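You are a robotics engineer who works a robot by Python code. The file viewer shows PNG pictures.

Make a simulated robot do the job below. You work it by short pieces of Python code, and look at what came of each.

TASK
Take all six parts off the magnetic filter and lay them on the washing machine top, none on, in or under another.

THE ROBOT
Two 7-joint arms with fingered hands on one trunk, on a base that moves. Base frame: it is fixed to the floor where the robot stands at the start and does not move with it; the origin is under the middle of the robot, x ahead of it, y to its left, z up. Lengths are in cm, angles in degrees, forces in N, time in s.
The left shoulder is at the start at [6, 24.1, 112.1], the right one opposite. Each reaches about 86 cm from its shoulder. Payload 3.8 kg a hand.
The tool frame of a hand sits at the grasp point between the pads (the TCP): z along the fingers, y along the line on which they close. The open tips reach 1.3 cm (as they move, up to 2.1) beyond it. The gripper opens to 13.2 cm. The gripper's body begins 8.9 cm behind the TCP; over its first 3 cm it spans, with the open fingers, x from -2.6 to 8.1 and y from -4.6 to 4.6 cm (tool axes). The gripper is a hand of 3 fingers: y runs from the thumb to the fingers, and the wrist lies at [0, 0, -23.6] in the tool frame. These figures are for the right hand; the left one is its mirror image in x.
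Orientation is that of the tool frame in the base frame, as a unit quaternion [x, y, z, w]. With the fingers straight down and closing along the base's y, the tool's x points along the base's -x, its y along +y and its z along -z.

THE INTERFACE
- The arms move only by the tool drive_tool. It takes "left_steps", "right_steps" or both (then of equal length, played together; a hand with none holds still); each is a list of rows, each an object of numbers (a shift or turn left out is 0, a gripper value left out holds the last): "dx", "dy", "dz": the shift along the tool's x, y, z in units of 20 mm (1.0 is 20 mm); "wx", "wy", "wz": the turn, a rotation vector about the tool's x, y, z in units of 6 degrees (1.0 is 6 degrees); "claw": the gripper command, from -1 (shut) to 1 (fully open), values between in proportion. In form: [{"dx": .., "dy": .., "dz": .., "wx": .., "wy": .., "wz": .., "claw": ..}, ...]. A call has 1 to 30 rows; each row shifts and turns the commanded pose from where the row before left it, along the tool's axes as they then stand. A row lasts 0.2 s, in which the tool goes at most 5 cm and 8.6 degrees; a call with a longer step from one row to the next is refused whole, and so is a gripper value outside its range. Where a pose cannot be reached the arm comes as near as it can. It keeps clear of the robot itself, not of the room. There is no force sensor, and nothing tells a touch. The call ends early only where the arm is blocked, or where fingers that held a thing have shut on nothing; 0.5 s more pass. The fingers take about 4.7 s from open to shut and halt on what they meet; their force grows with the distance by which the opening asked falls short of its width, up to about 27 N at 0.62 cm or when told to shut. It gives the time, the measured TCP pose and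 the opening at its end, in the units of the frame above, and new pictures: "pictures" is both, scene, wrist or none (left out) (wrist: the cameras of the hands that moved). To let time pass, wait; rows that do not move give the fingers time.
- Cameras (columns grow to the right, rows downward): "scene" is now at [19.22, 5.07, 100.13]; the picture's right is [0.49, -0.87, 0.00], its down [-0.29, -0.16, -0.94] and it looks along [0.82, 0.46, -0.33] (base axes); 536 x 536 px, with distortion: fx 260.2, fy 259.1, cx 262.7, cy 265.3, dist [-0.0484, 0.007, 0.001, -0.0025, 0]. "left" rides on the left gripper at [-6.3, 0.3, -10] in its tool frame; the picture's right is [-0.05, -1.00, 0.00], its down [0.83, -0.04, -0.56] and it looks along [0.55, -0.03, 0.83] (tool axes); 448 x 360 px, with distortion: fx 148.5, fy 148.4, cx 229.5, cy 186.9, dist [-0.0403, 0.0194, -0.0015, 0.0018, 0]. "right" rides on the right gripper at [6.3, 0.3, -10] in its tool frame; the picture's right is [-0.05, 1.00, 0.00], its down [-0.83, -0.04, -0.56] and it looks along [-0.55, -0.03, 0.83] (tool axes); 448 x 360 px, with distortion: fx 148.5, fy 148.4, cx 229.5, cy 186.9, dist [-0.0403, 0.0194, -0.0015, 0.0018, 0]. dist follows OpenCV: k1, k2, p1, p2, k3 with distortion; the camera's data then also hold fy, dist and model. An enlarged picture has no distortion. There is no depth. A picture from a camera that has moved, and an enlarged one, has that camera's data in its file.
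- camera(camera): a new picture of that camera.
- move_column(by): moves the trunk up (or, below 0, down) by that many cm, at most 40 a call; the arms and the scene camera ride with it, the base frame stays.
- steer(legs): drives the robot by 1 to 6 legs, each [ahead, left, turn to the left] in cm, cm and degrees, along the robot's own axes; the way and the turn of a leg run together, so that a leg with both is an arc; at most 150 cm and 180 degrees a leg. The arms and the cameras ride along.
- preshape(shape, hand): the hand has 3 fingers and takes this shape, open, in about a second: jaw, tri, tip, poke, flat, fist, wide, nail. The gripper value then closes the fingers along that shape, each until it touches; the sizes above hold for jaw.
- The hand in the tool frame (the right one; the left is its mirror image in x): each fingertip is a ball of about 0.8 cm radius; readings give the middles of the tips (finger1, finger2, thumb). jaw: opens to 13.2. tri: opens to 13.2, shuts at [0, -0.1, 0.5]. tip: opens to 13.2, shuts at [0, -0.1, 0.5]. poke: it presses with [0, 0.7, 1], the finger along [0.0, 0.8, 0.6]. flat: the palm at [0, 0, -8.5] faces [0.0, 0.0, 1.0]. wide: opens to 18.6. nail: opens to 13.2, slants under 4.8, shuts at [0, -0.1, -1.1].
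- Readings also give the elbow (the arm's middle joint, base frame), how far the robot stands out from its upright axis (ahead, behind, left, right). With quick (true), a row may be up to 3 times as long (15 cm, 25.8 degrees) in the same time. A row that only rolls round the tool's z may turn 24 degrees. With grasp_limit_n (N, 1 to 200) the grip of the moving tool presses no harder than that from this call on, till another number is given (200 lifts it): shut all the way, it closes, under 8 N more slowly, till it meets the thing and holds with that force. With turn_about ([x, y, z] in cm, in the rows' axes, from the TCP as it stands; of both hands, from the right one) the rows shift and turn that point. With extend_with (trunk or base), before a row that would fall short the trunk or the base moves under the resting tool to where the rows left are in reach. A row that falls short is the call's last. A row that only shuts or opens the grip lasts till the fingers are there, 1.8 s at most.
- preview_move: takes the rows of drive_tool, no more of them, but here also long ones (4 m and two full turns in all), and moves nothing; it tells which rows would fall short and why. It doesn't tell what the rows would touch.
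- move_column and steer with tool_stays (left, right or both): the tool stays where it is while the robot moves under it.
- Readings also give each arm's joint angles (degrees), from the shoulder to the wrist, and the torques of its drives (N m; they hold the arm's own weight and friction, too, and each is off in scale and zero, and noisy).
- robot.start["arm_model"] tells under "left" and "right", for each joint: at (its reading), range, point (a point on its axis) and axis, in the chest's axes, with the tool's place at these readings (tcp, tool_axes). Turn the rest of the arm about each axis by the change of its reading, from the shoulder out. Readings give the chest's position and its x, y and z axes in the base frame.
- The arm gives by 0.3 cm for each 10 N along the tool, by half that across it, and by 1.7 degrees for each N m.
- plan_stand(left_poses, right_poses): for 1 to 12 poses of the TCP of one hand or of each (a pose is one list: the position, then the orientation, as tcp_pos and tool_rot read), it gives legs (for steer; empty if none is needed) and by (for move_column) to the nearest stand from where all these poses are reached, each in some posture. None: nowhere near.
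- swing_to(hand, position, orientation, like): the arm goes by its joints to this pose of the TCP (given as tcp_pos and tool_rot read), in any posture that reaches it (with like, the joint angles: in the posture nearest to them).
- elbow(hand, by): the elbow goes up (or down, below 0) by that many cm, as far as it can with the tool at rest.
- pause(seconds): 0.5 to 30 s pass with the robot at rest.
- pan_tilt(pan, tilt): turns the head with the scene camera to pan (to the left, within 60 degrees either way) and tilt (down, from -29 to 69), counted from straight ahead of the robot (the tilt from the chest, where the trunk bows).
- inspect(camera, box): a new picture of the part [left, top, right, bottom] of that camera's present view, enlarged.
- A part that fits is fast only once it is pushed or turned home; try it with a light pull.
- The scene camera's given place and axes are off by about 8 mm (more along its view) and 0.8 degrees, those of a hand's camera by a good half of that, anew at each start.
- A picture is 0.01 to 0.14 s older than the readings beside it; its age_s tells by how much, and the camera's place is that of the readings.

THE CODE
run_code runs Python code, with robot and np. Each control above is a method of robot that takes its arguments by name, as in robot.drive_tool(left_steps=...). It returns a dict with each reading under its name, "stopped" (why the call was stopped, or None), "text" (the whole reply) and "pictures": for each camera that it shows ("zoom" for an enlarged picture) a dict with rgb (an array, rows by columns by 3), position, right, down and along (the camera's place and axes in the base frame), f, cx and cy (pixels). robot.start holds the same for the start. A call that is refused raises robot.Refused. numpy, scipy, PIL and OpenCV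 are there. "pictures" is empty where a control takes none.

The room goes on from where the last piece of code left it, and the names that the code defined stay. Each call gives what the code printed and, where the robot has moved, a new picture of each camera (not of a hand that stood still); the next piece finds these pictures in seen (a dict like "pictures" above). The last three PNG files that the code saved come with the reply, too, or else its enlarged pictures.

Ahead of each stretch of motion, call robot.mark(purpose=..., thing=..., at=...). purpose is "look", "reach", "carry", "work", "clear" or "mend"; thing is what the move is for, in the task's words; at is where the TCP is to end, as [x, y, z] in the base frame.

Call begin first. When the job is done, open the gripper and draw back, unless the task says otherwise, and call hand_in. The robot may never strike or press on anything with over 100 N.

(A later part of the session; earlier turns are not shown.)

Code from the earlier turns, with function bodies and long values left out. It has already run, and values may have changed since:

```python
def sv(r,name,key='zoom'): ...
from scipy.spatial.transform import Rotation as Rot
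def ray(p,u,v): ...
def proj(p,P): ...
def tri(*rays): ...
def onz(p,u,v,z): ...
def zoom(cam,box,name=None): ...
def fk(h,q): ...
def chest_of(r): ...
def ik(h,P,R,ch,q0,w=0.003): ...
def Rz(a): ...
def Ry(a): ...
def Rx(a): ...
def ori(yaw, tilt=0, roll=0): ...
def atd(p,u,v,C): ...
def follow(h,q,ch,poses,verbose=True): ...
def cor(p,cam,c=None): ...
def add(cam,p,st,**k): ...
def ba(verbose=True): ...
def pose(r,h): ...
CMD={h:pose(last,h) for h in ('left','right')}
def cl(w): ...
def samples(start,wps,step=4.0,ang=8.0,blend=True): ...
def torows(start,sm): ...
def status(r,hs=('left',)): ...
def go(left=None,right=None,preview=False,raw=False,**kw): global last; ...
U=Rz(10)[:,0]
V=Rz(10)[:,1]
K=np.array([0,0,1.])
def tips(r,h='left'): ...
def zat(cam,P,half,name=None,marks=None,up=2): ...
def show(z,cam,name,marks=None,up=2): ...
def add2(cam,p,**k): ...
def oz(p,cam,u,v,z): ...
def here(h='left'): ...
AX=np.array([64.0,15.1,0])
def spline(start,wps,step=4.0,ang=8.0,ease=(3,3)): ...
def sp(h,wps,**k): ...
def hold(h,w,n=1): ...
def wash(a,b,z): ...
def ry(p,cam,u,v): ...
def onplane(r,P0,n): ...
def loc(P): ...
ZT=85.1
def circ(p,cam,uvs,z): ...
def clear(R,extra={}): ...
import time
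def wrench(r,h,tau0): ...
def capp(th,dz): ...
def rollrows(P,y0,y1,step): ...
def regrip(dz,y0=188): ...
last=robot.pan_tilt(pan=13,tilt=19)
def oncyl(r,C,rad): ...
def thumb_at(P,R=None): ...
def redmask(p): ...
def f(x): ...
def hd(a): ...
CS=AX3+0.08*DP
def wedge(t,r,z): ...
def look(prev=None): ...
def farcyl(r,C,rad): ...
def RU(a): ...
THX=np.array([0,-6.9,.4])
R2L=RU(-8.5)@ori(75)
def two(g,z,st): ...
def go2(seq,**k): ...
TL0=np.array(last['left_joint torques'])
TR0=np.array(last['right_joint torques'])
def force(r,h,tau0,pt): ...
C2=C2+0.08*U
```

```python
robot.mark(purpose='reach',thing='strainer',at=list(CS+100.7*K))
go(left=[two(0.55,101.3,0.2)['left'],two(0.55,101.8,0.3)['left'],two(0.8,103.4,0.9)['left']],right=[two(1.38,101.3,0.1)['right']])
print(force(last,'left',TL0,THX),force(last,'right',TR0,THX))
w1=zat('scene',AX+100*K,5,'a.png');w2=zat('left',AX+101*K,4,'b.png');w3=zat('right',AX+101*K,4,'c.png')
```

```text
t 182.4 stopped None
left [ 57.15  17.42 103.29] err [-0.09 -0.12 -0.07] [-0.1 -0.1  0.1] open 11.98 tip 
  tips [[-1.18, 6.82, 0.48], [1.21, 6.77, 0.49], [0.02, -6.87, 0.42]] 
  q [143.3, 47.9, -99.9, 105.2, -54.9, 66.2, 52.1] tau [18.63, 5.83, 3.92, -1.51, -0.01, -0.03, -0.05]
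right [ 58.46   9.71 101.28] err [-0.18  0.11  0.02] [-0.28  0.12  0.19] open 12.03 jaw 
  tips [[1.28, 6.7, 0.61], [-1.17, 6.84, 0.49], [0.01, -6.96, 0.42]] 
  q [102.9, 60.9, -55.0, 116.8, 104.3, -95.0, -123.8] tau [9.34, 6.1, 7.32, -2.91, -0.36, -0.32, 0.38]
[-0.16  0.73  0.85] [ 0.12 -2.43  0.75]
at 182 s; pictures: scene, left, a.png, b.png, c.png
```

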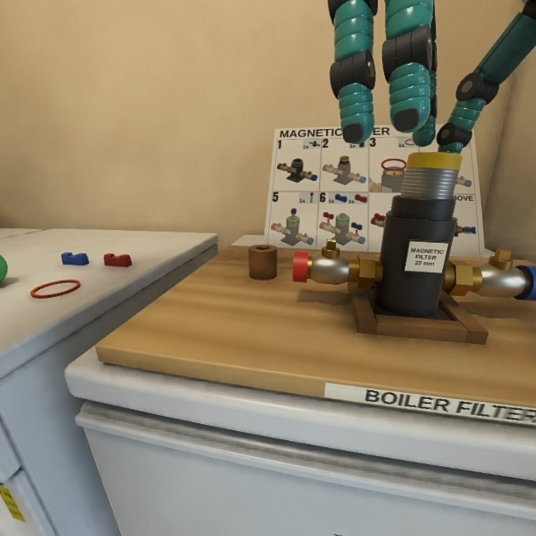

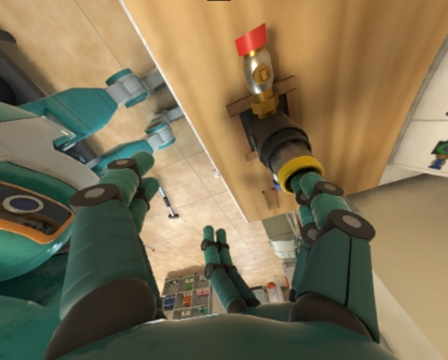

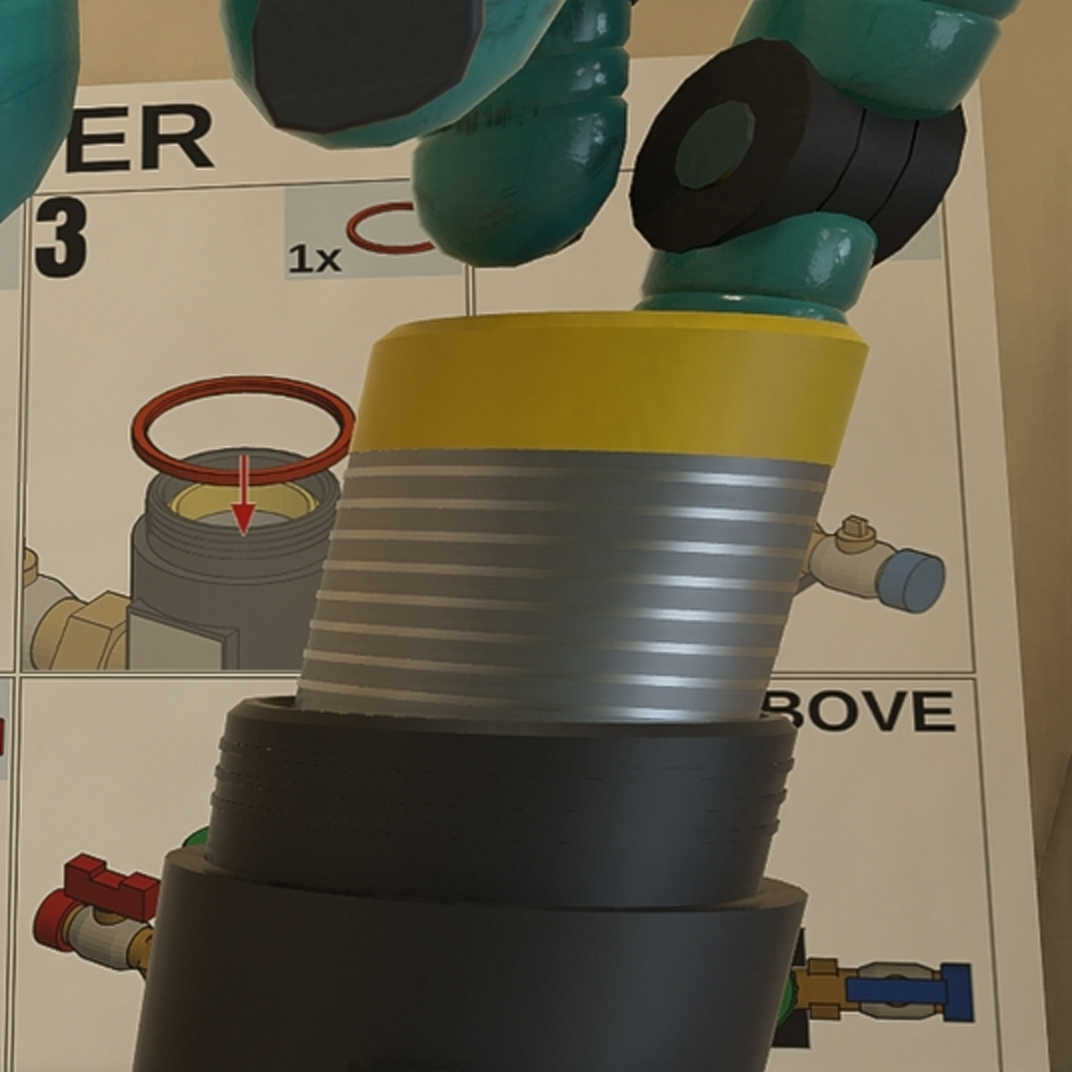

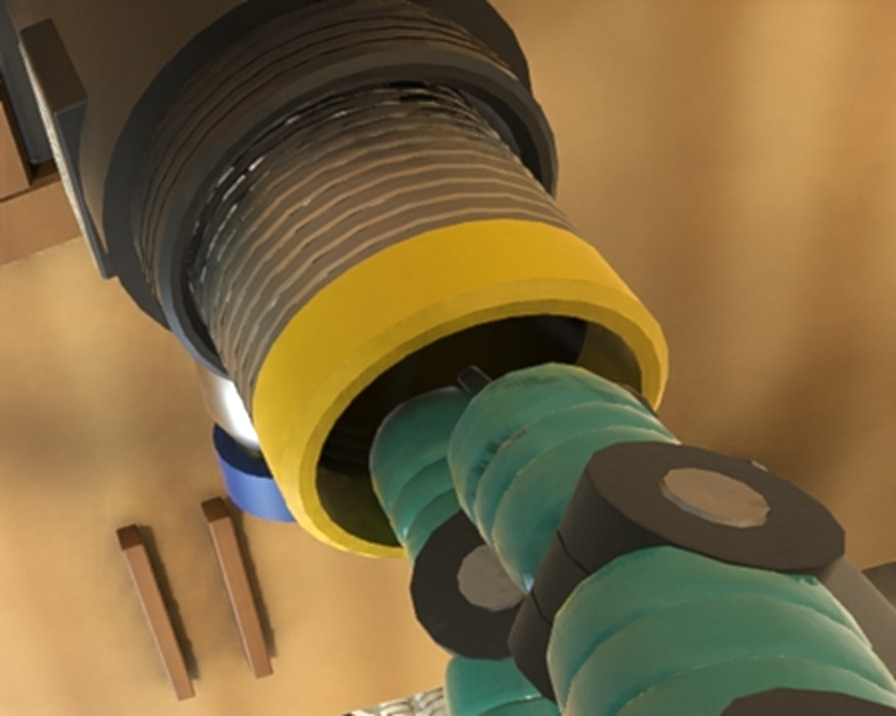

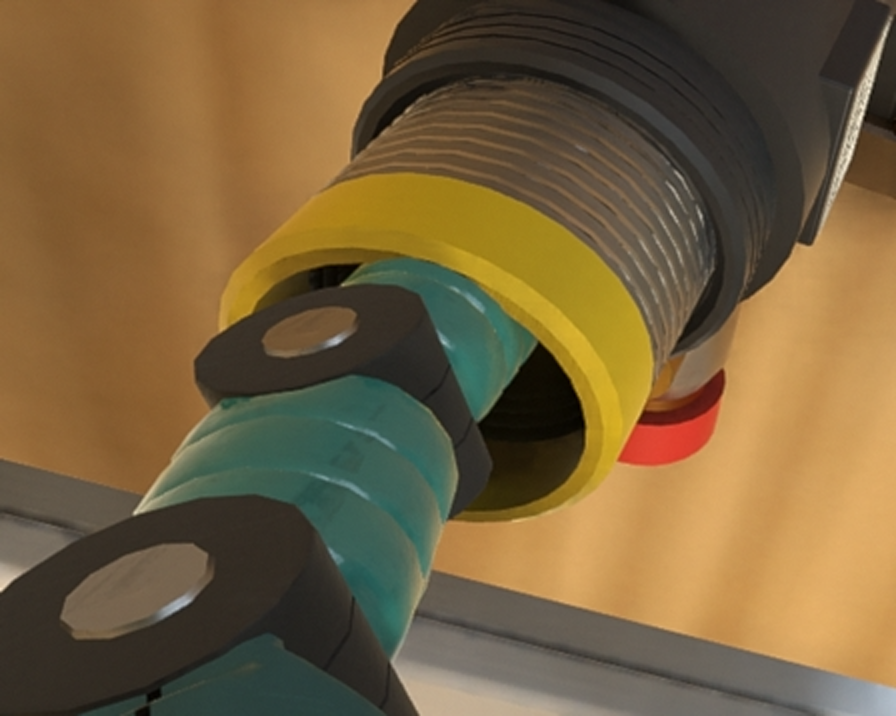

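```python
print(circ(w2,'left',[(284,480),(668,370),(560,278),(380,345),(330,540),(640,310)],101.75),circ(w3,'right',[(222,320),(618,440),(340,222),(520,290),(490,521),(590,495)],101.75))
SC=onplane(ry(w1,'scene',585,480),CS,U);print(loc(SC),loc(onplane(ry(w1,'scene',621,328),CS,U)),loc(onplane(ry(w1,'scene',532,706),CS,U)))
RG=ori(92,-38);PG=np.r_[SC[:2],100.5]-0.47*RG[:,2]+0.05*V
L=sp('left',[(PG+4.2*V-0.6*U+2.7*K,ori(90,-33),6.4),(PG+1.8*V+1.1*K+0.2*U,RG,None),(PG,RG,None)],step=1.3,ang=4,ease=(1.5,2))
go(left=L,raw=True)
w1=zat('scene',AX+101*K,6,'a.png',tips(last));w2=zat('left',AX+100*K,4.5,'b.png');w3=zat('right',AX+101*K,5,'c.png')
```

```text
(array([ 0.01, -0.6 ]), 2.04) (array([-0.02, -0.16]), 2.11)
[  0.02  -0.52 100.66] [  0.02  -0.58 102.06] [ 0.02 -0.43 98.44]
t 185.5 stopped None
left [ 64.13  14.95 100.91] err [0.04 0.02 0.04] [-0.05 -0.03  0.15] open 6.34 tip 
  tips [[-1.14, 3.94, 0.47], [1.27, 3.97, 0.55], [-0.03, -4.06, 0.32]] 
  q [124.9, 53.4, -95.0, 97.5, -44.7, 47.1, 45.7] tau [20.53, 6.58, 4.77, -0.55, 0.21, -0.3, -0.09]
at 185 s; pictures: scene, left, a.png, b.png, c.png
```

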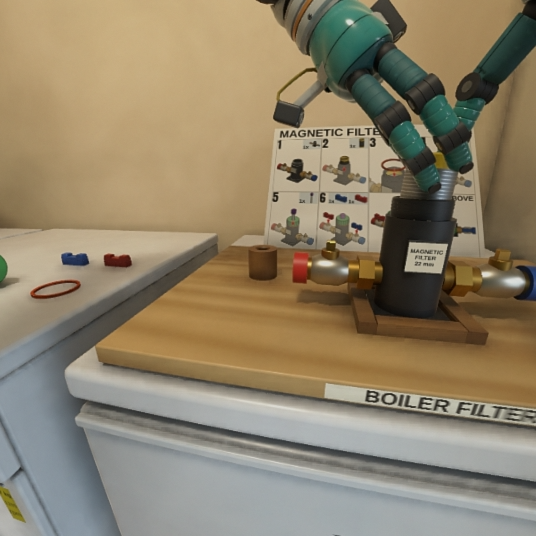

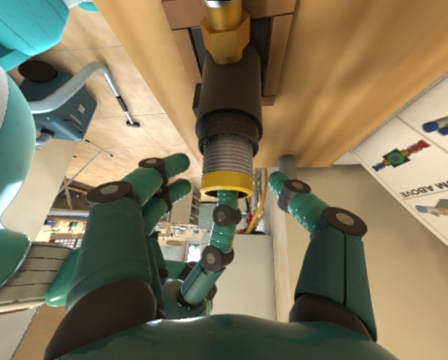

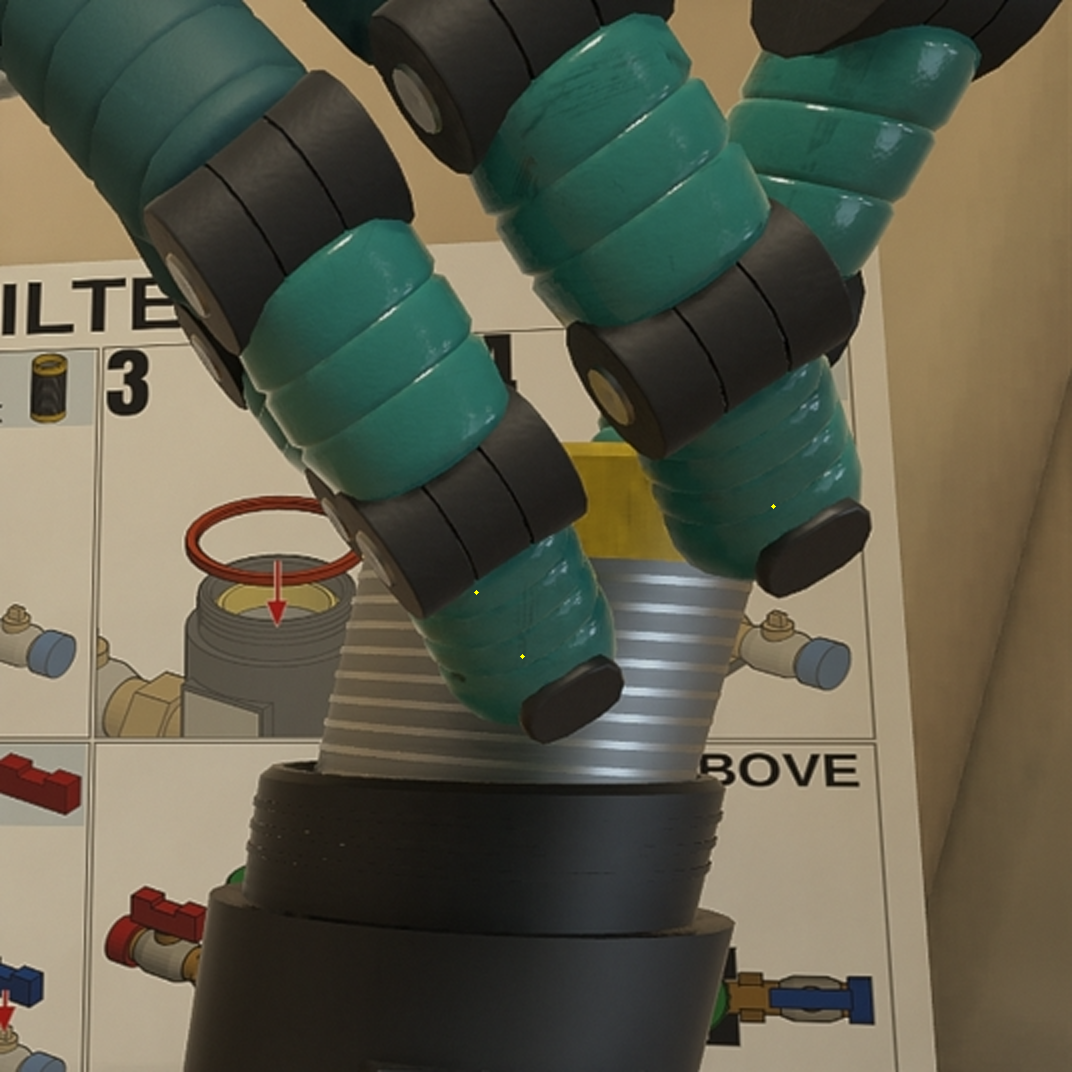

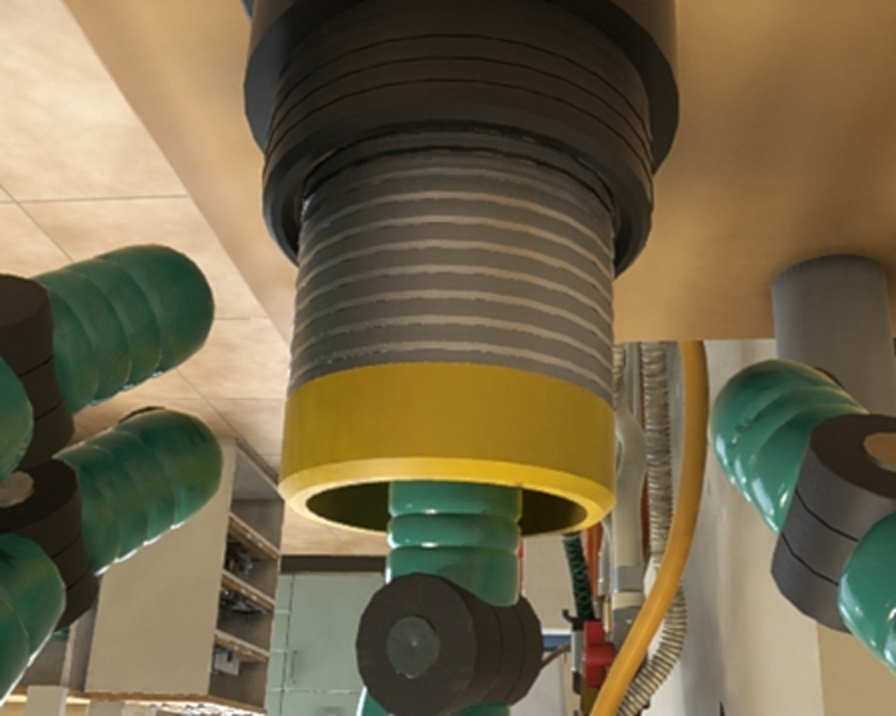

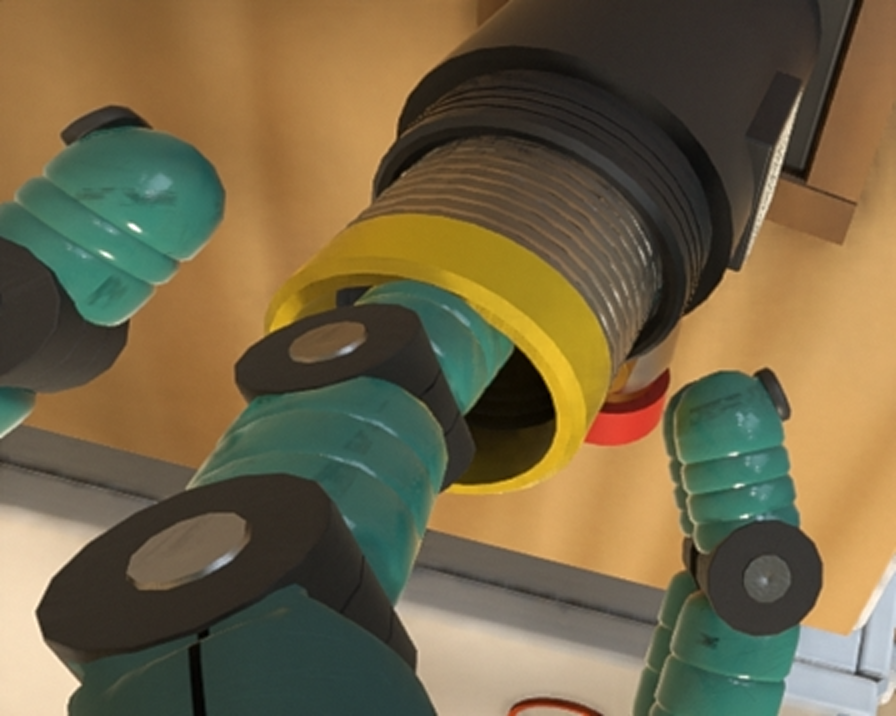

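```python
go(left=[(PG,None,0)],grasp_limit_n=15)
assert 2.8<last['left_opening']<4.3
w2=zat('left',AX+100*K,4.5,'c.png')
PRH=np.array([58.5,-3,105.])
robot.mark(purpose='clear',thing='strainer',at=list(PRH))
Rr=samples(CMD['right'],[two(1.0,101.35,0.2)['right']])
Rr+=spline(Rr[-1][:2],[(two(1.1,103.8,1)['right'][0],None,None),(PRH,ori(115,22),None)],step=2.2,ease=(3,2))
RG2=RU(-2.0)@RG;PG2=np.r_[SC[:2],100.5]+0.33*V-0.47*RG2[:,2]
L=hold('left',None,2)+samples(CMD['left'],[(PG2,RG2,None,0.1)])
go(left=L,right=Rr,raw=True)
w1=zat('scene',AX+99*K,7,'a.png');w2=zat('left',AX+100*K,4.5,'b.png')
```

```text
t 187.3 stopped None
left [ 64.2   14.77 100.67] err [ 0.11 -0.16 -0.2 ] [0.03 0.05 0.13] open 3.41 tip 
  tips [[-1.18, 2.7, 0.54], [1.17, 2.56, 0.46], [-0.01, -2.48, 0.43]] 
  q [124.8, 53.5, -95.0, 97.6, -44.7, 47.0, 45.7] tau [21.15, 5.75, 4.94, -1.52, 0.19, -0.4, -0.11]
t 189.9 stopped None
left [ 63.98  15.33 100.74] err [-0.06  0.11 -0.12] [0.21 0.26 0.07] open 3.4 tip 
  tips [[-1.18, 2.7, 0.54], [1.17, 2.56, 0.46], [-0.01, -2.48, 0.43]] 
  q [123.3, 54.7, -94.2, 98.4, -44.2, 45.9, 44.3] tau [21.65, 6.67, 4.93, -0.78, 0.26, -0.27, -0.07]
right [ 58.27  -2.92 105.02] err [-0.23  0.08  0.02] [-0.15 -0.19  0.19] open 12.13 jaw 
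  tips [[1.28, 6.7, 0.61], [-1.17, 6.84, 0.49], [-0.09, -6.83, 0.53]] 
  q [88.7, 89.2, -43.4, 116.7, 124.3, -90.0, -139.8] tau [6.44, 6.59, 7.29, -3.42, -0.02, 0.07, 0.27]
at 190 s; pictures: scene, right, left, c.png, a.png, b.png
```

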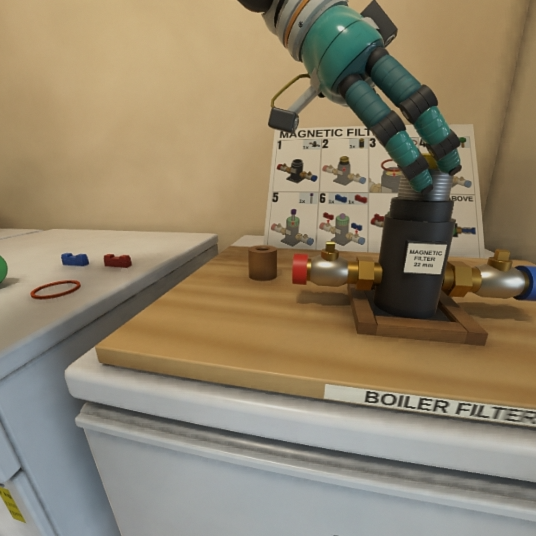

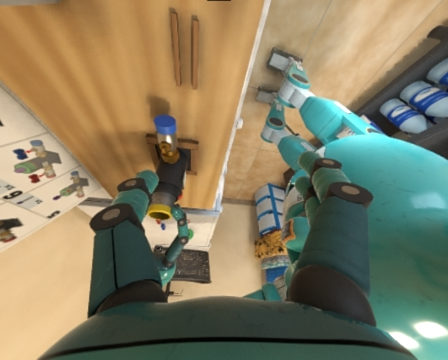

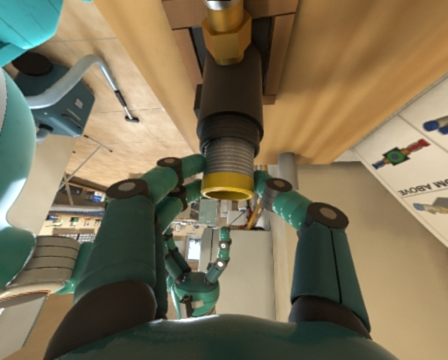

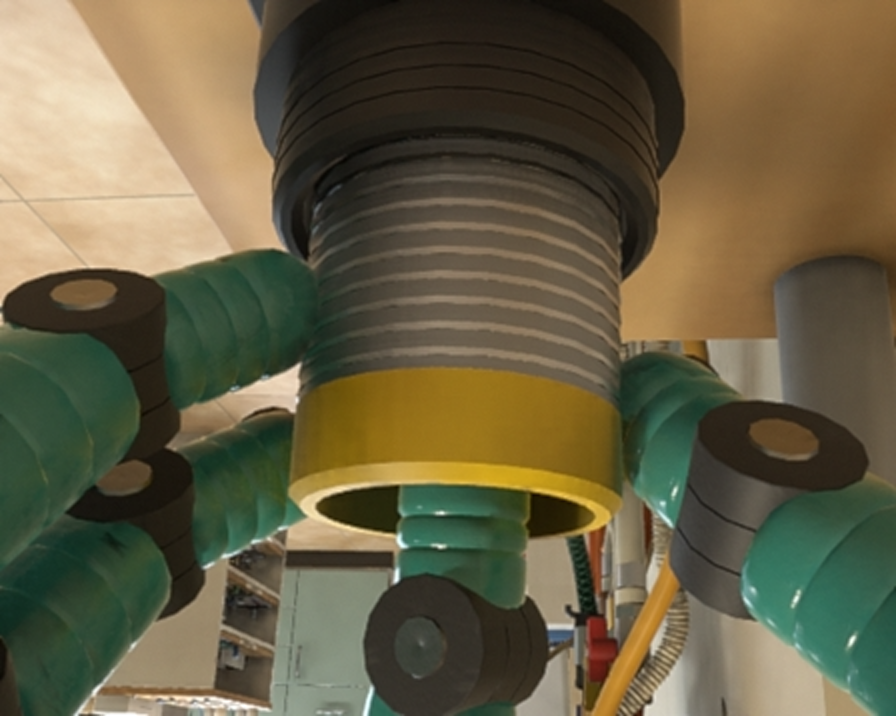

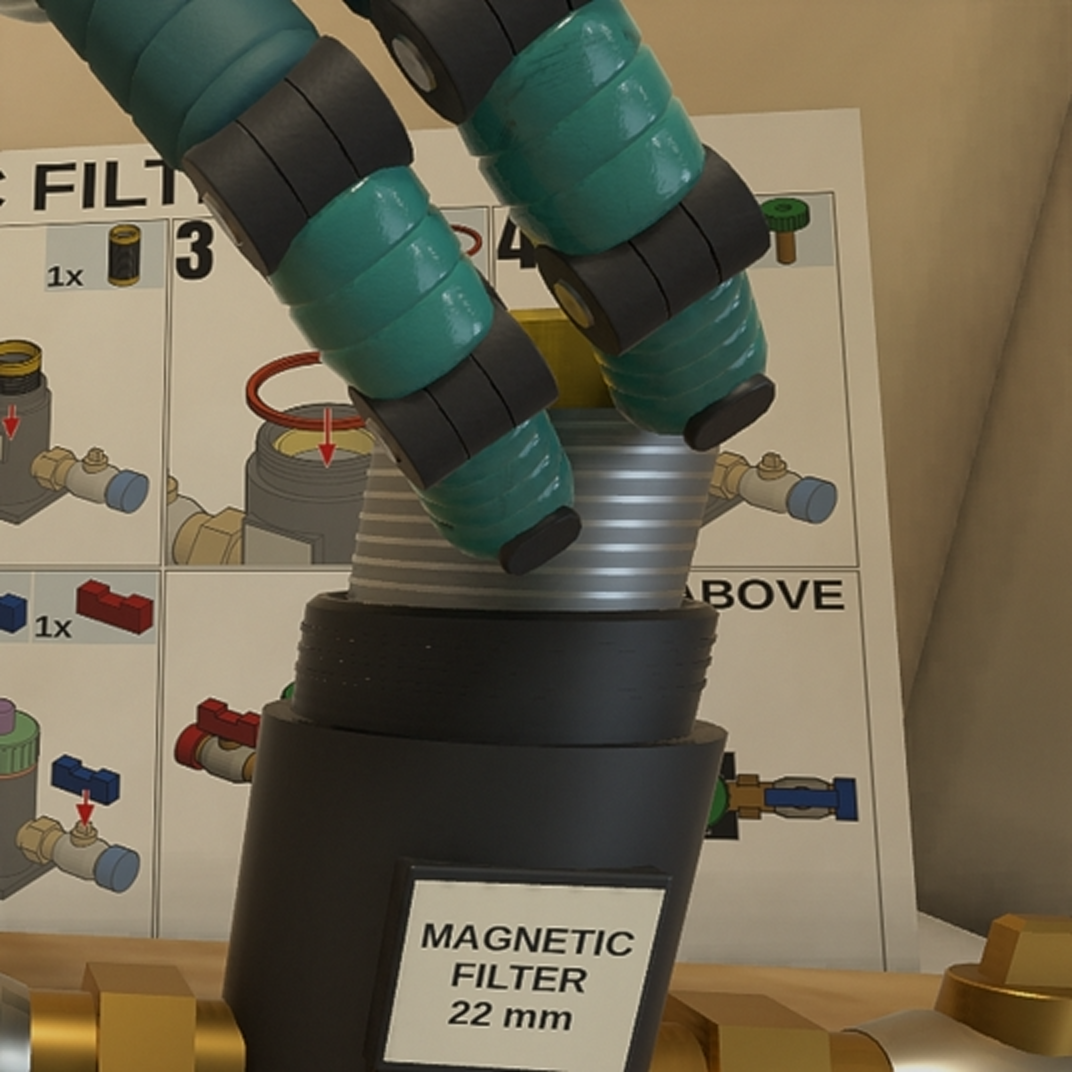

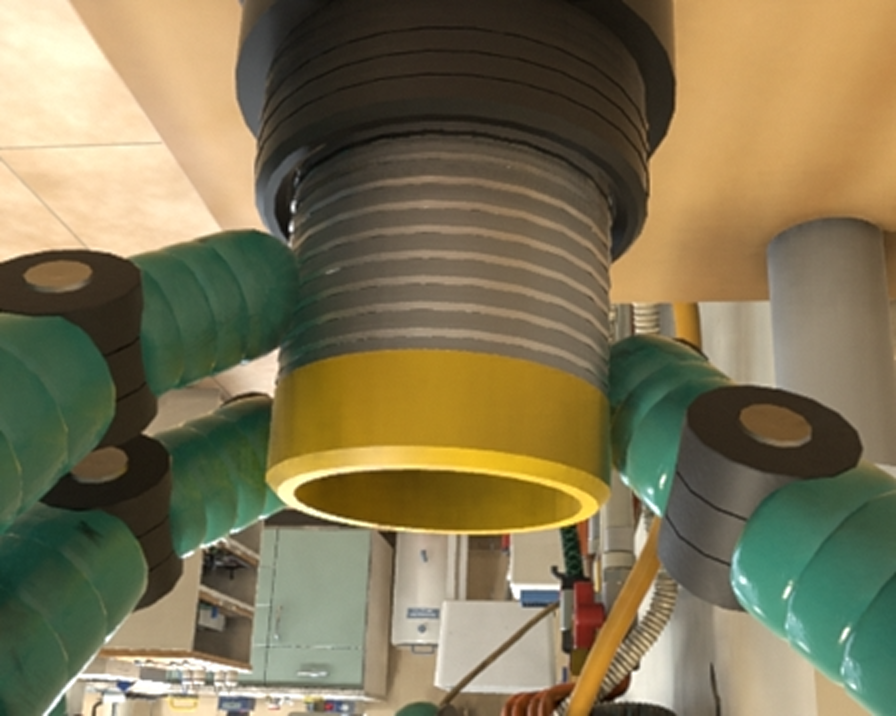

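```python
robot.mark(purpose='work',thing='strainer',at=list(here()+7*K))
go(left=sp('left',[(here()+7*K,None,None)],step=1.1,ease=(3,2)),raw=True)
w1=zat('scene',AX+102.5*K,7.5,'a.png');w2=zat('left',AX+104*K,6,'b.png');w3=zat('right',AX+103*K,8,'c.png')
```

```text
t 191.9 stopped None
left [ 64.06  15.21 107.84] err [ 0.02 -0.01 -0.02] [0.21 0.26 0.07] open 3.4 tip 
  tips [[-1.18, 2.7, 0.54], [1.17, 2.56, 0.46], [-0.01, -2.48, 0.43]] 
  q [129.4, 56.0, -91.6, 95.1, -39.6, 53.4, 45.7] tau [21.21, 4.84, 4.84, -1.27, 0.32, -0.28, -0.02]
at 192 s; pictures: scene, left, a.png, b.png, c.png
```

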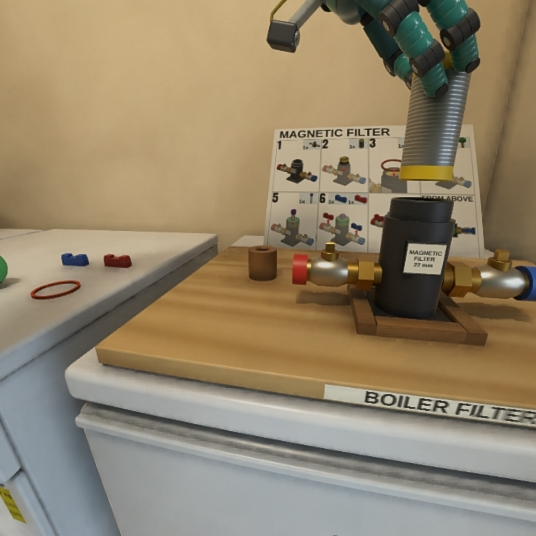

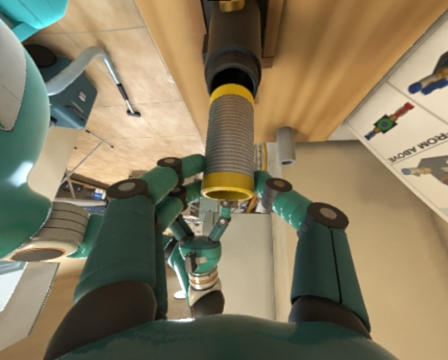

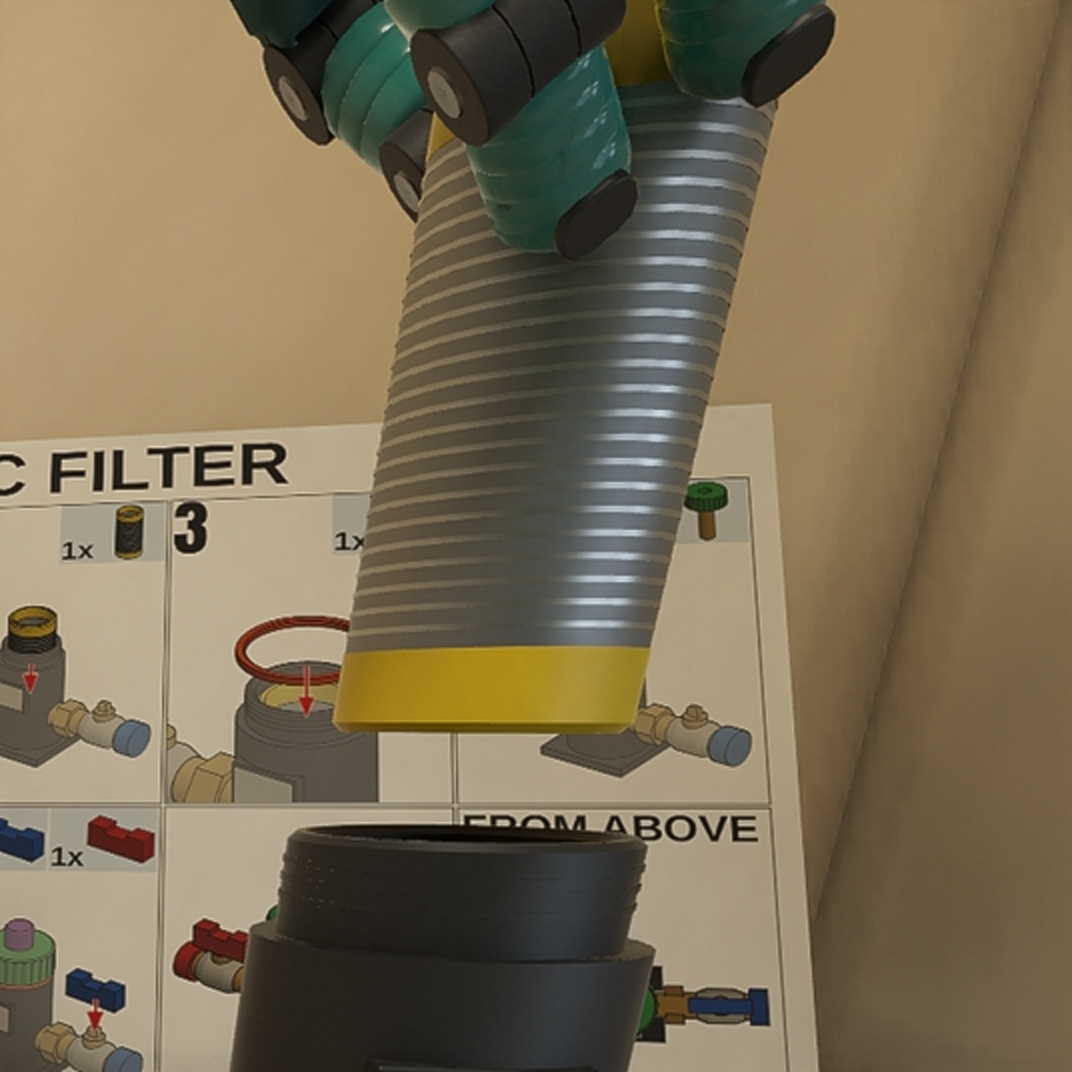

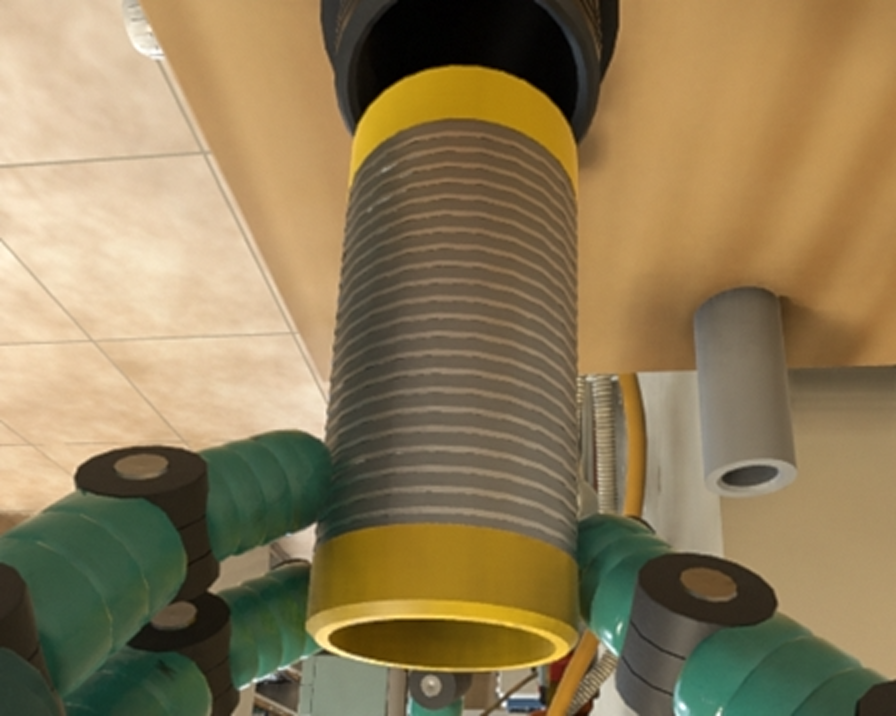

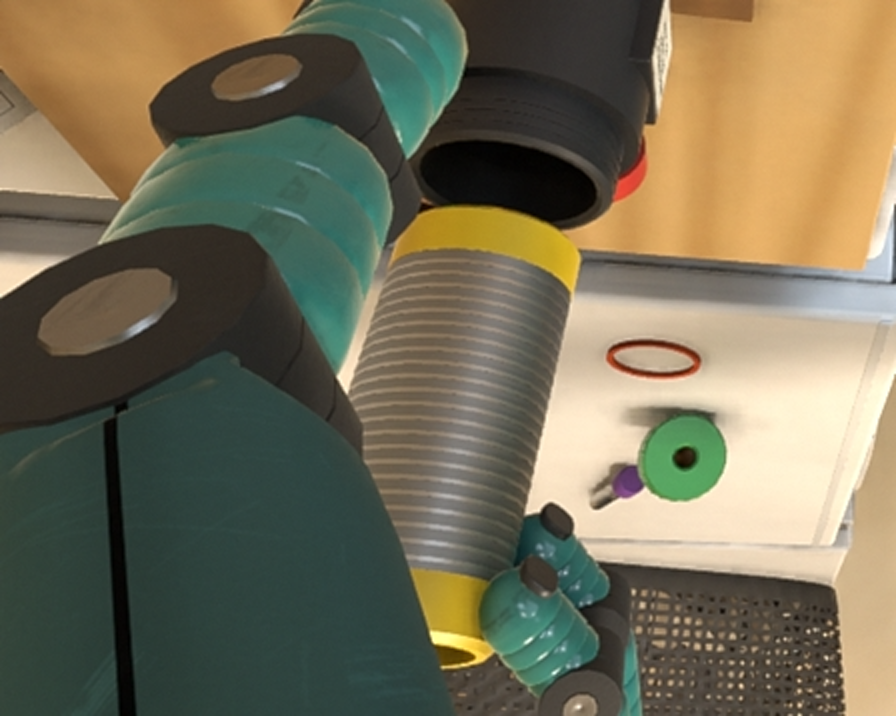

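```python
def midplane(p,cam,l1,r1,l2,r2):
    o=ry(p,cam,*l1)[0];a=ry(p,cam,*l1)[1]+ry(p,cam,*r1)[1];b=ry(p,cam,*l2)[1]+ry(p,cam,*r2)[1]
    nl=np.cross(ry(p,cam,*l1)[1],ry(p,cam,*l2)[1]);nr=np.cross(ry(p,cam,*r1)[1],ry(p,cam,*r2)[1])
    n=nl/np.linalg.norm(nl)+nr/np.linalg.norm(nr);return o,n/np.linalg.norm(n)
o1,n1=midplane(w1,'scene',(334,720),(635,722),(428,152),(775,115))
o2,n2=midplane(w2,'left',(350,170),(578,190),(309,605),(579,615))
ax=np.cross(n1,n2);ax*=np.sign(ax[2])/np.linalg.norm(ax);bot=onplane(ry(w1,'scene',484,733),o2,n2);print(ax,loc(bot))
Pc,Rc=CMD['left'];botT=Rc.T@(bot-Pc);axT=Rc.T@ax
RF=Rz(50)@Rot.from_rotvec(np.cross(ax,K)).as_matrix()@Rc
PF=wash(35,11,ZT)-RF@botT;print(PF)
L=sp('left',[(here()+6*V+1.0*K,Rz(5)@Rc,None),(PF-4*V-1.5*U+8*K,Rz(-4)@RF,None),(PF+1.5*K,RF,None)],step=3.6,ang=6,ease=(3,3))
r=go(left=L,raw=True,preview=True)
assert 'every row is in reach' in r['text']
robot.mark(purpose='carry',thing='strainer',at=list(PF))
go(left=L,raw=True)
B0=wash(35,11,ZT);mk=np.array([B0,B0+1.5*K,B0+6*K,B0+10.5*K])
w1=zat('scene',B0+5*K,8,'a.png',mk);w2=zat('left',B0+6*K,6,'b.png',mk)
```

```text
[-0.01 -0.01  1.  ] [ 0.1  -0.13 99.96]
[74.31 65.61 93.  ]
18 rows every row is in reach
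left fingertips at the last pose, as now bent (base frame): [[72.1, 64.0, 93.3], [73.6, 62.9, 94.9], [75.9, 67.5, 94.2]]
t 196.0 stopped None
left [74.16 65.73 94.5 ] err [-0.15  0.12 -0.  ] [0.33 0.25 0.31] open 3.4 tip 
  tips [[-1.18, 2.7, 0.54], [1.17, 2.56, 0.46], [-0.01, -2.48, 0.43]] 
  q [102.2, 79.1, -98.1, 54.3, -29.4, 57.5, 20.9] tau [19.62, 9.43, 3.98, -0.77, 0.36, -0.16, -0.02]
at 196 s; pictures: scene, left, a.png, b.png
```

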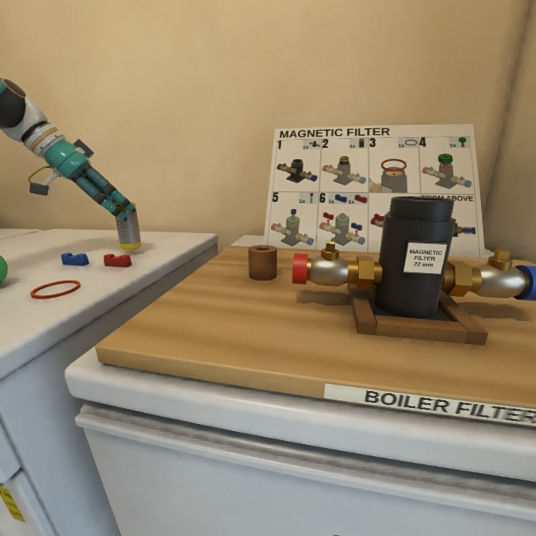

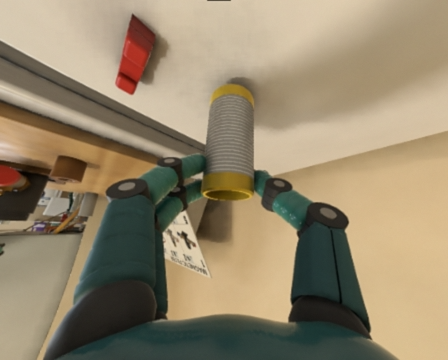

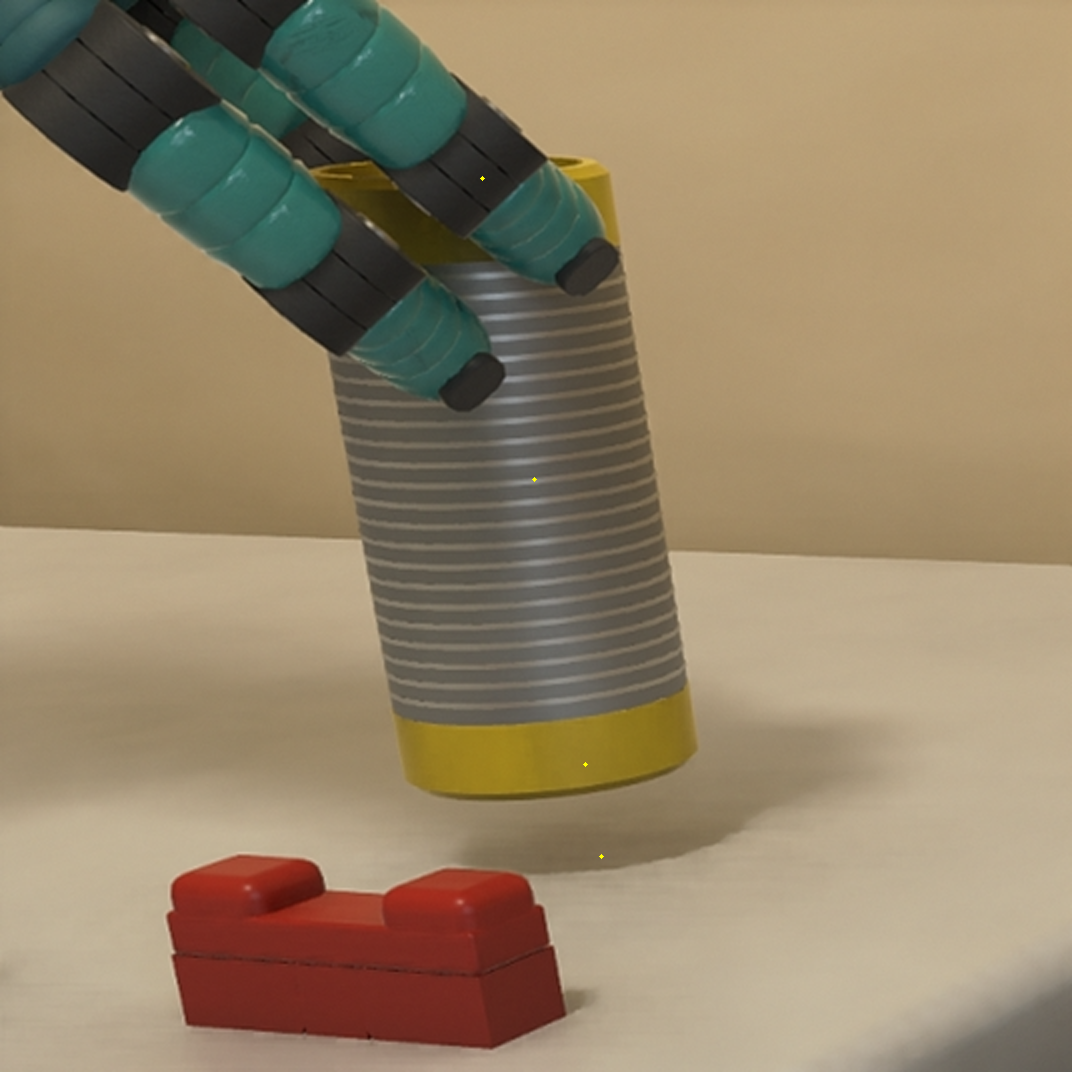

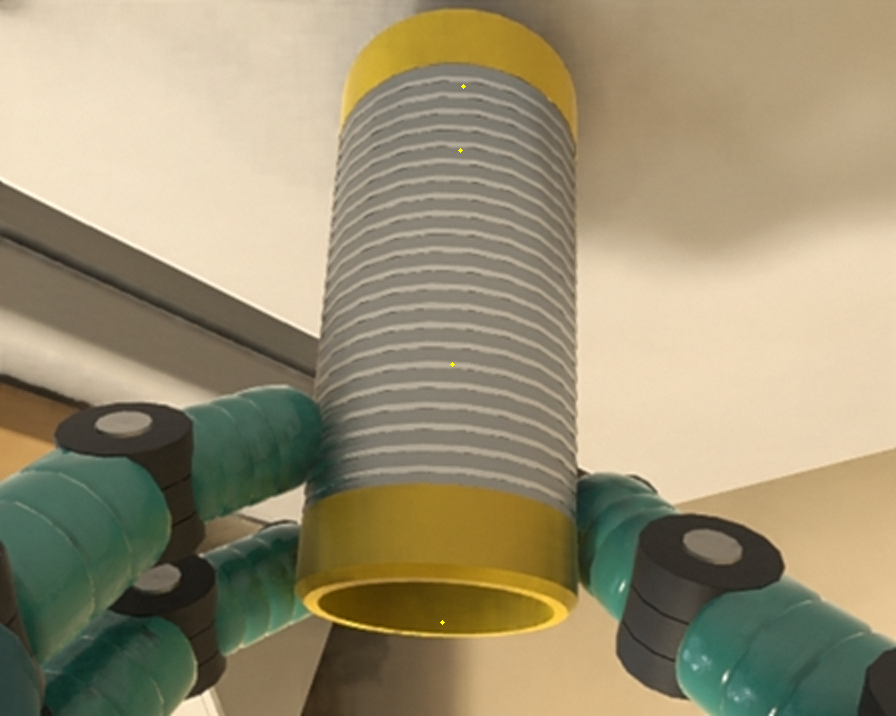

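```python
TL0=np.array(last['left_joint torques'])
go(left=[(PF+0.5*K,None,None,0.5),(PF-0.1*K,None,None,0.21)])
print(force(last,'left',TL0,botT))
w1=zat('scene',B0+4*K,7,'a.png');w2=zat('left',B0+4*K,6,'b.png')
```

```text
t 197.1 stopped None
left [74.19 65.62 93.09] err [-0.12  0.01  0.19] [-0.28 -0.08  0.24] open 3.38 tip 
  tips [[-1.18, 2.7, 0.54], [1.17, 2.56, 0.46], [-0.01, -2.48, 0.43]] 
  q [100.0, 78.5, -97.3, 53.9, -28.2, 56.4, 19.4] tau [16.8, 8.22, 3.53, -0.68, 0.25, -0.18, -0.1]
[ 1.1  -0.56 -3.01]
at 197 s; pictures: scene, left, a.png, b.png
```

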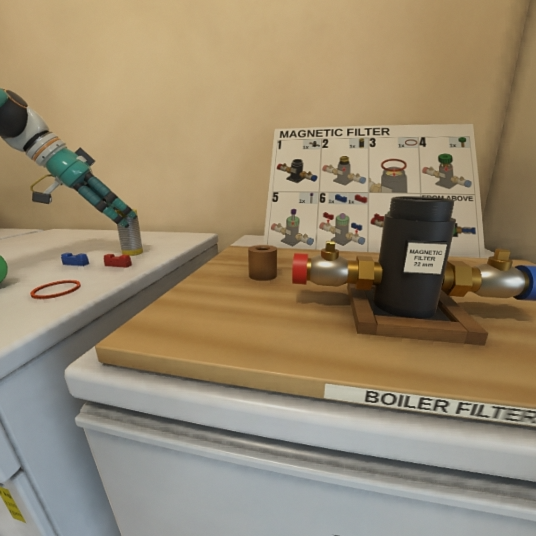

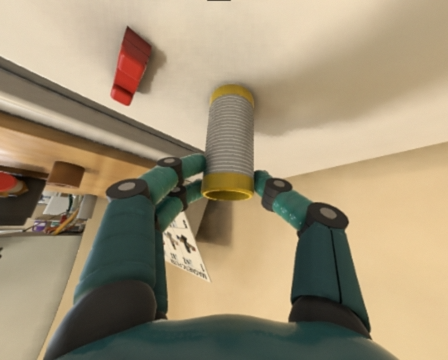

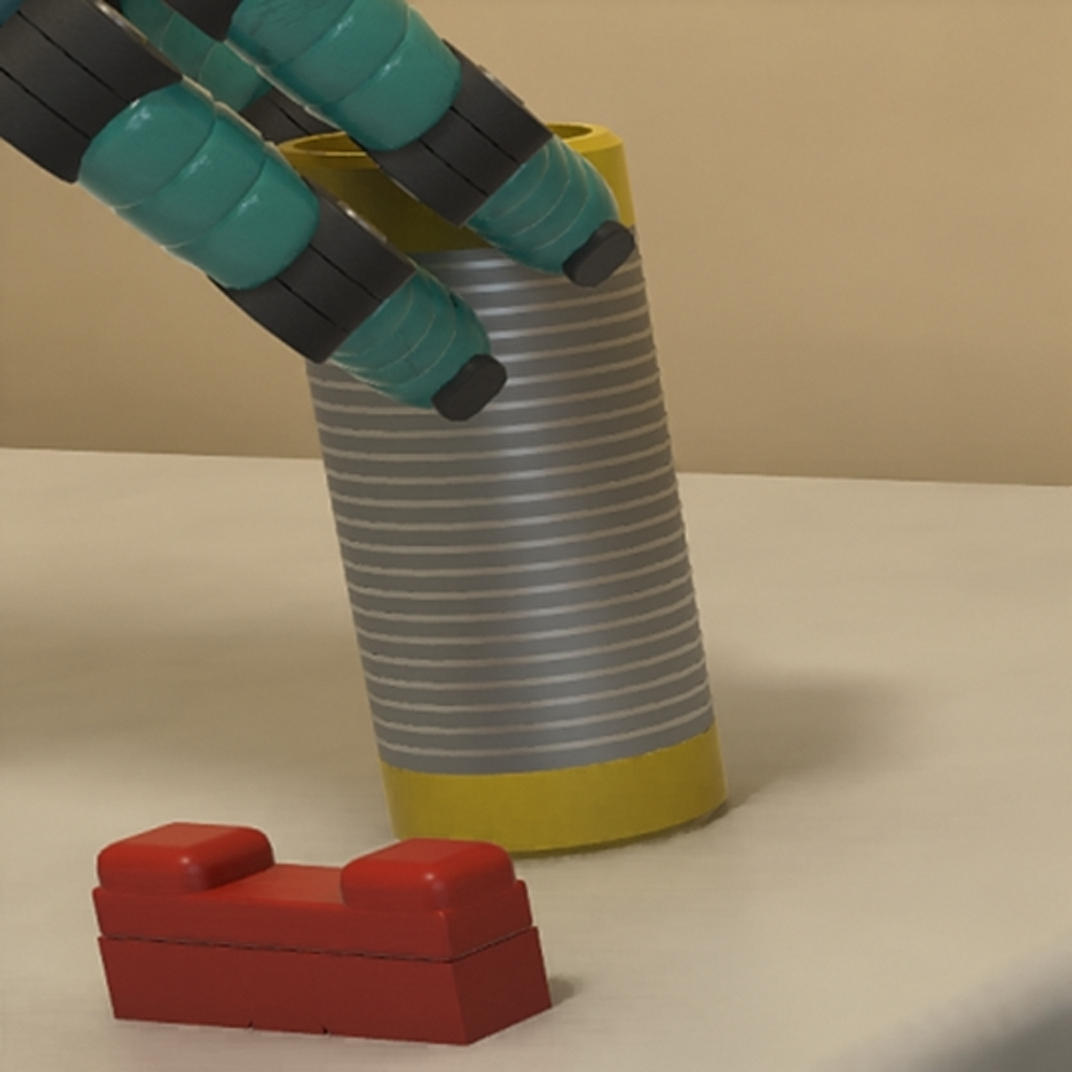

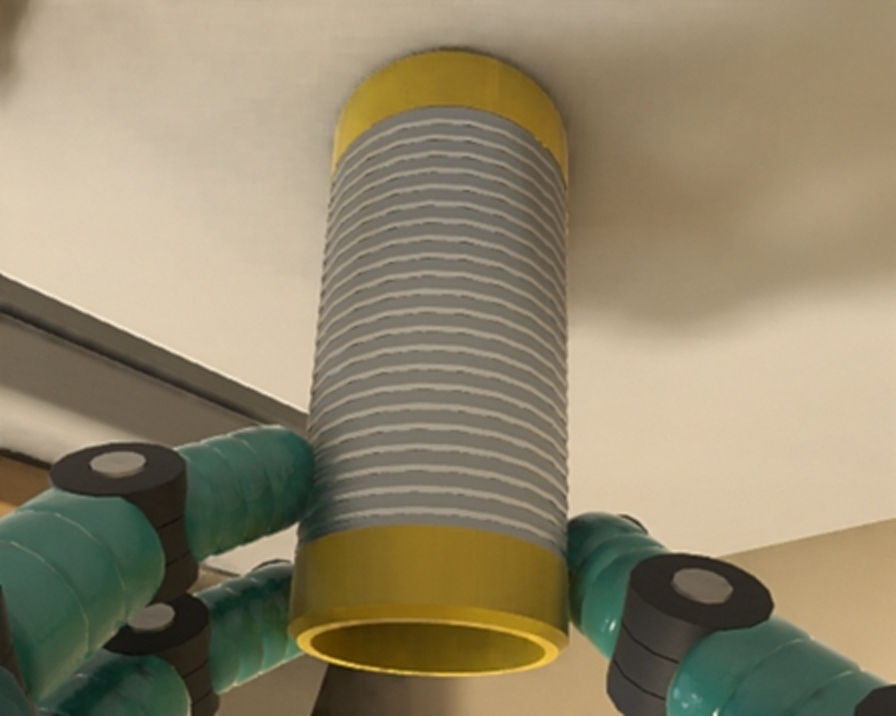

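```python
PE=wash(17,21,108)
robot.mark(purpose='clear',thing='strainer',at=list(PE))
P=here()+0.08*K
go(left=[(P,None,None),(P,None,4.3),(P,None,6.8)])
L=sp('left',[(P-4*RF[:,2],None,13.2),(PE,ori(115,3),None)],step=2.6,ang=6,ease=(2,2.5))
r=go(left=L,raw=True,preview=True)
assert 'every row is in reach' in r['text']
go(left=L,right=hold('right',13.2),raw=True)
time.sleep(1.5)
w1=zoom('scene',[0,190,180,320]);show(w1,'scene','a.png')
w2=zoom('left',[130,0,380,200]);show(w2,'left','b.png')
w3=zoom('scene',[240,150,536,370]);show(w3,'scene','c.png')
```

```text
t 198.8 stopped None
left [74.16 65.62 93.05] err [-0.15  0.01  0.07] [-0.2   0.16  0.25] open 6.73 tip 
  tips [[-1.11, 4.18, 0.62], [1.15, 4.19, 0.56], [0.01, -4.2, 0.37]] 
  q [100.0, 78.5, -97.3, 54.0, -28.3, 56.4, 19.5] tau [18.7, 9.61, 3.75, -1.12, 0.39, -0.11, -0.08]
12 rows every row is in reach
left fingertips at the last pose, as now bent (base frame): [[50.6, 71.4, 107.5], [51.6, 69.3, 107.5], [58.8, 74.0, 107.6]]
t 201.7 stopped None
left [ 54.79  72.27 108.07] err [-0.31  0.14  0.07] [-0.07 -0.11  0.26] open 13.19 tip 
  tips [[-1.25, 7.34, 0.46], [1.25, 7.38, 0.52], [-0.04, -7.47, 0.4]] 
  q [134.8, 93.9, -106.9, 72.8, -73.4, 99.4, 18.7] tau [13.29, -4.36, 4.02, -0.91, 0.04, 0.14, -0.12]
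right [ 58.29  -2.9  105.  ] err [-0.21  0.1   0.  ] [-0.25 -0.13  0.21] open 13.22 jaw 
  tips [[1.2, 7.39, 0.59], [-1.16, 7.44, 0.47], [0.05, -7.54, 0.53]] 
  q [88.8, 89.0, -43.5, 116.6, 124.2, -90.2, -139.7] tau [6.75, 7.27, 7.25, -2.96, 0.14, 0.09, 0.23]
at 202 s; pictures: scene, right, left, a.png, b.png, c.png
```

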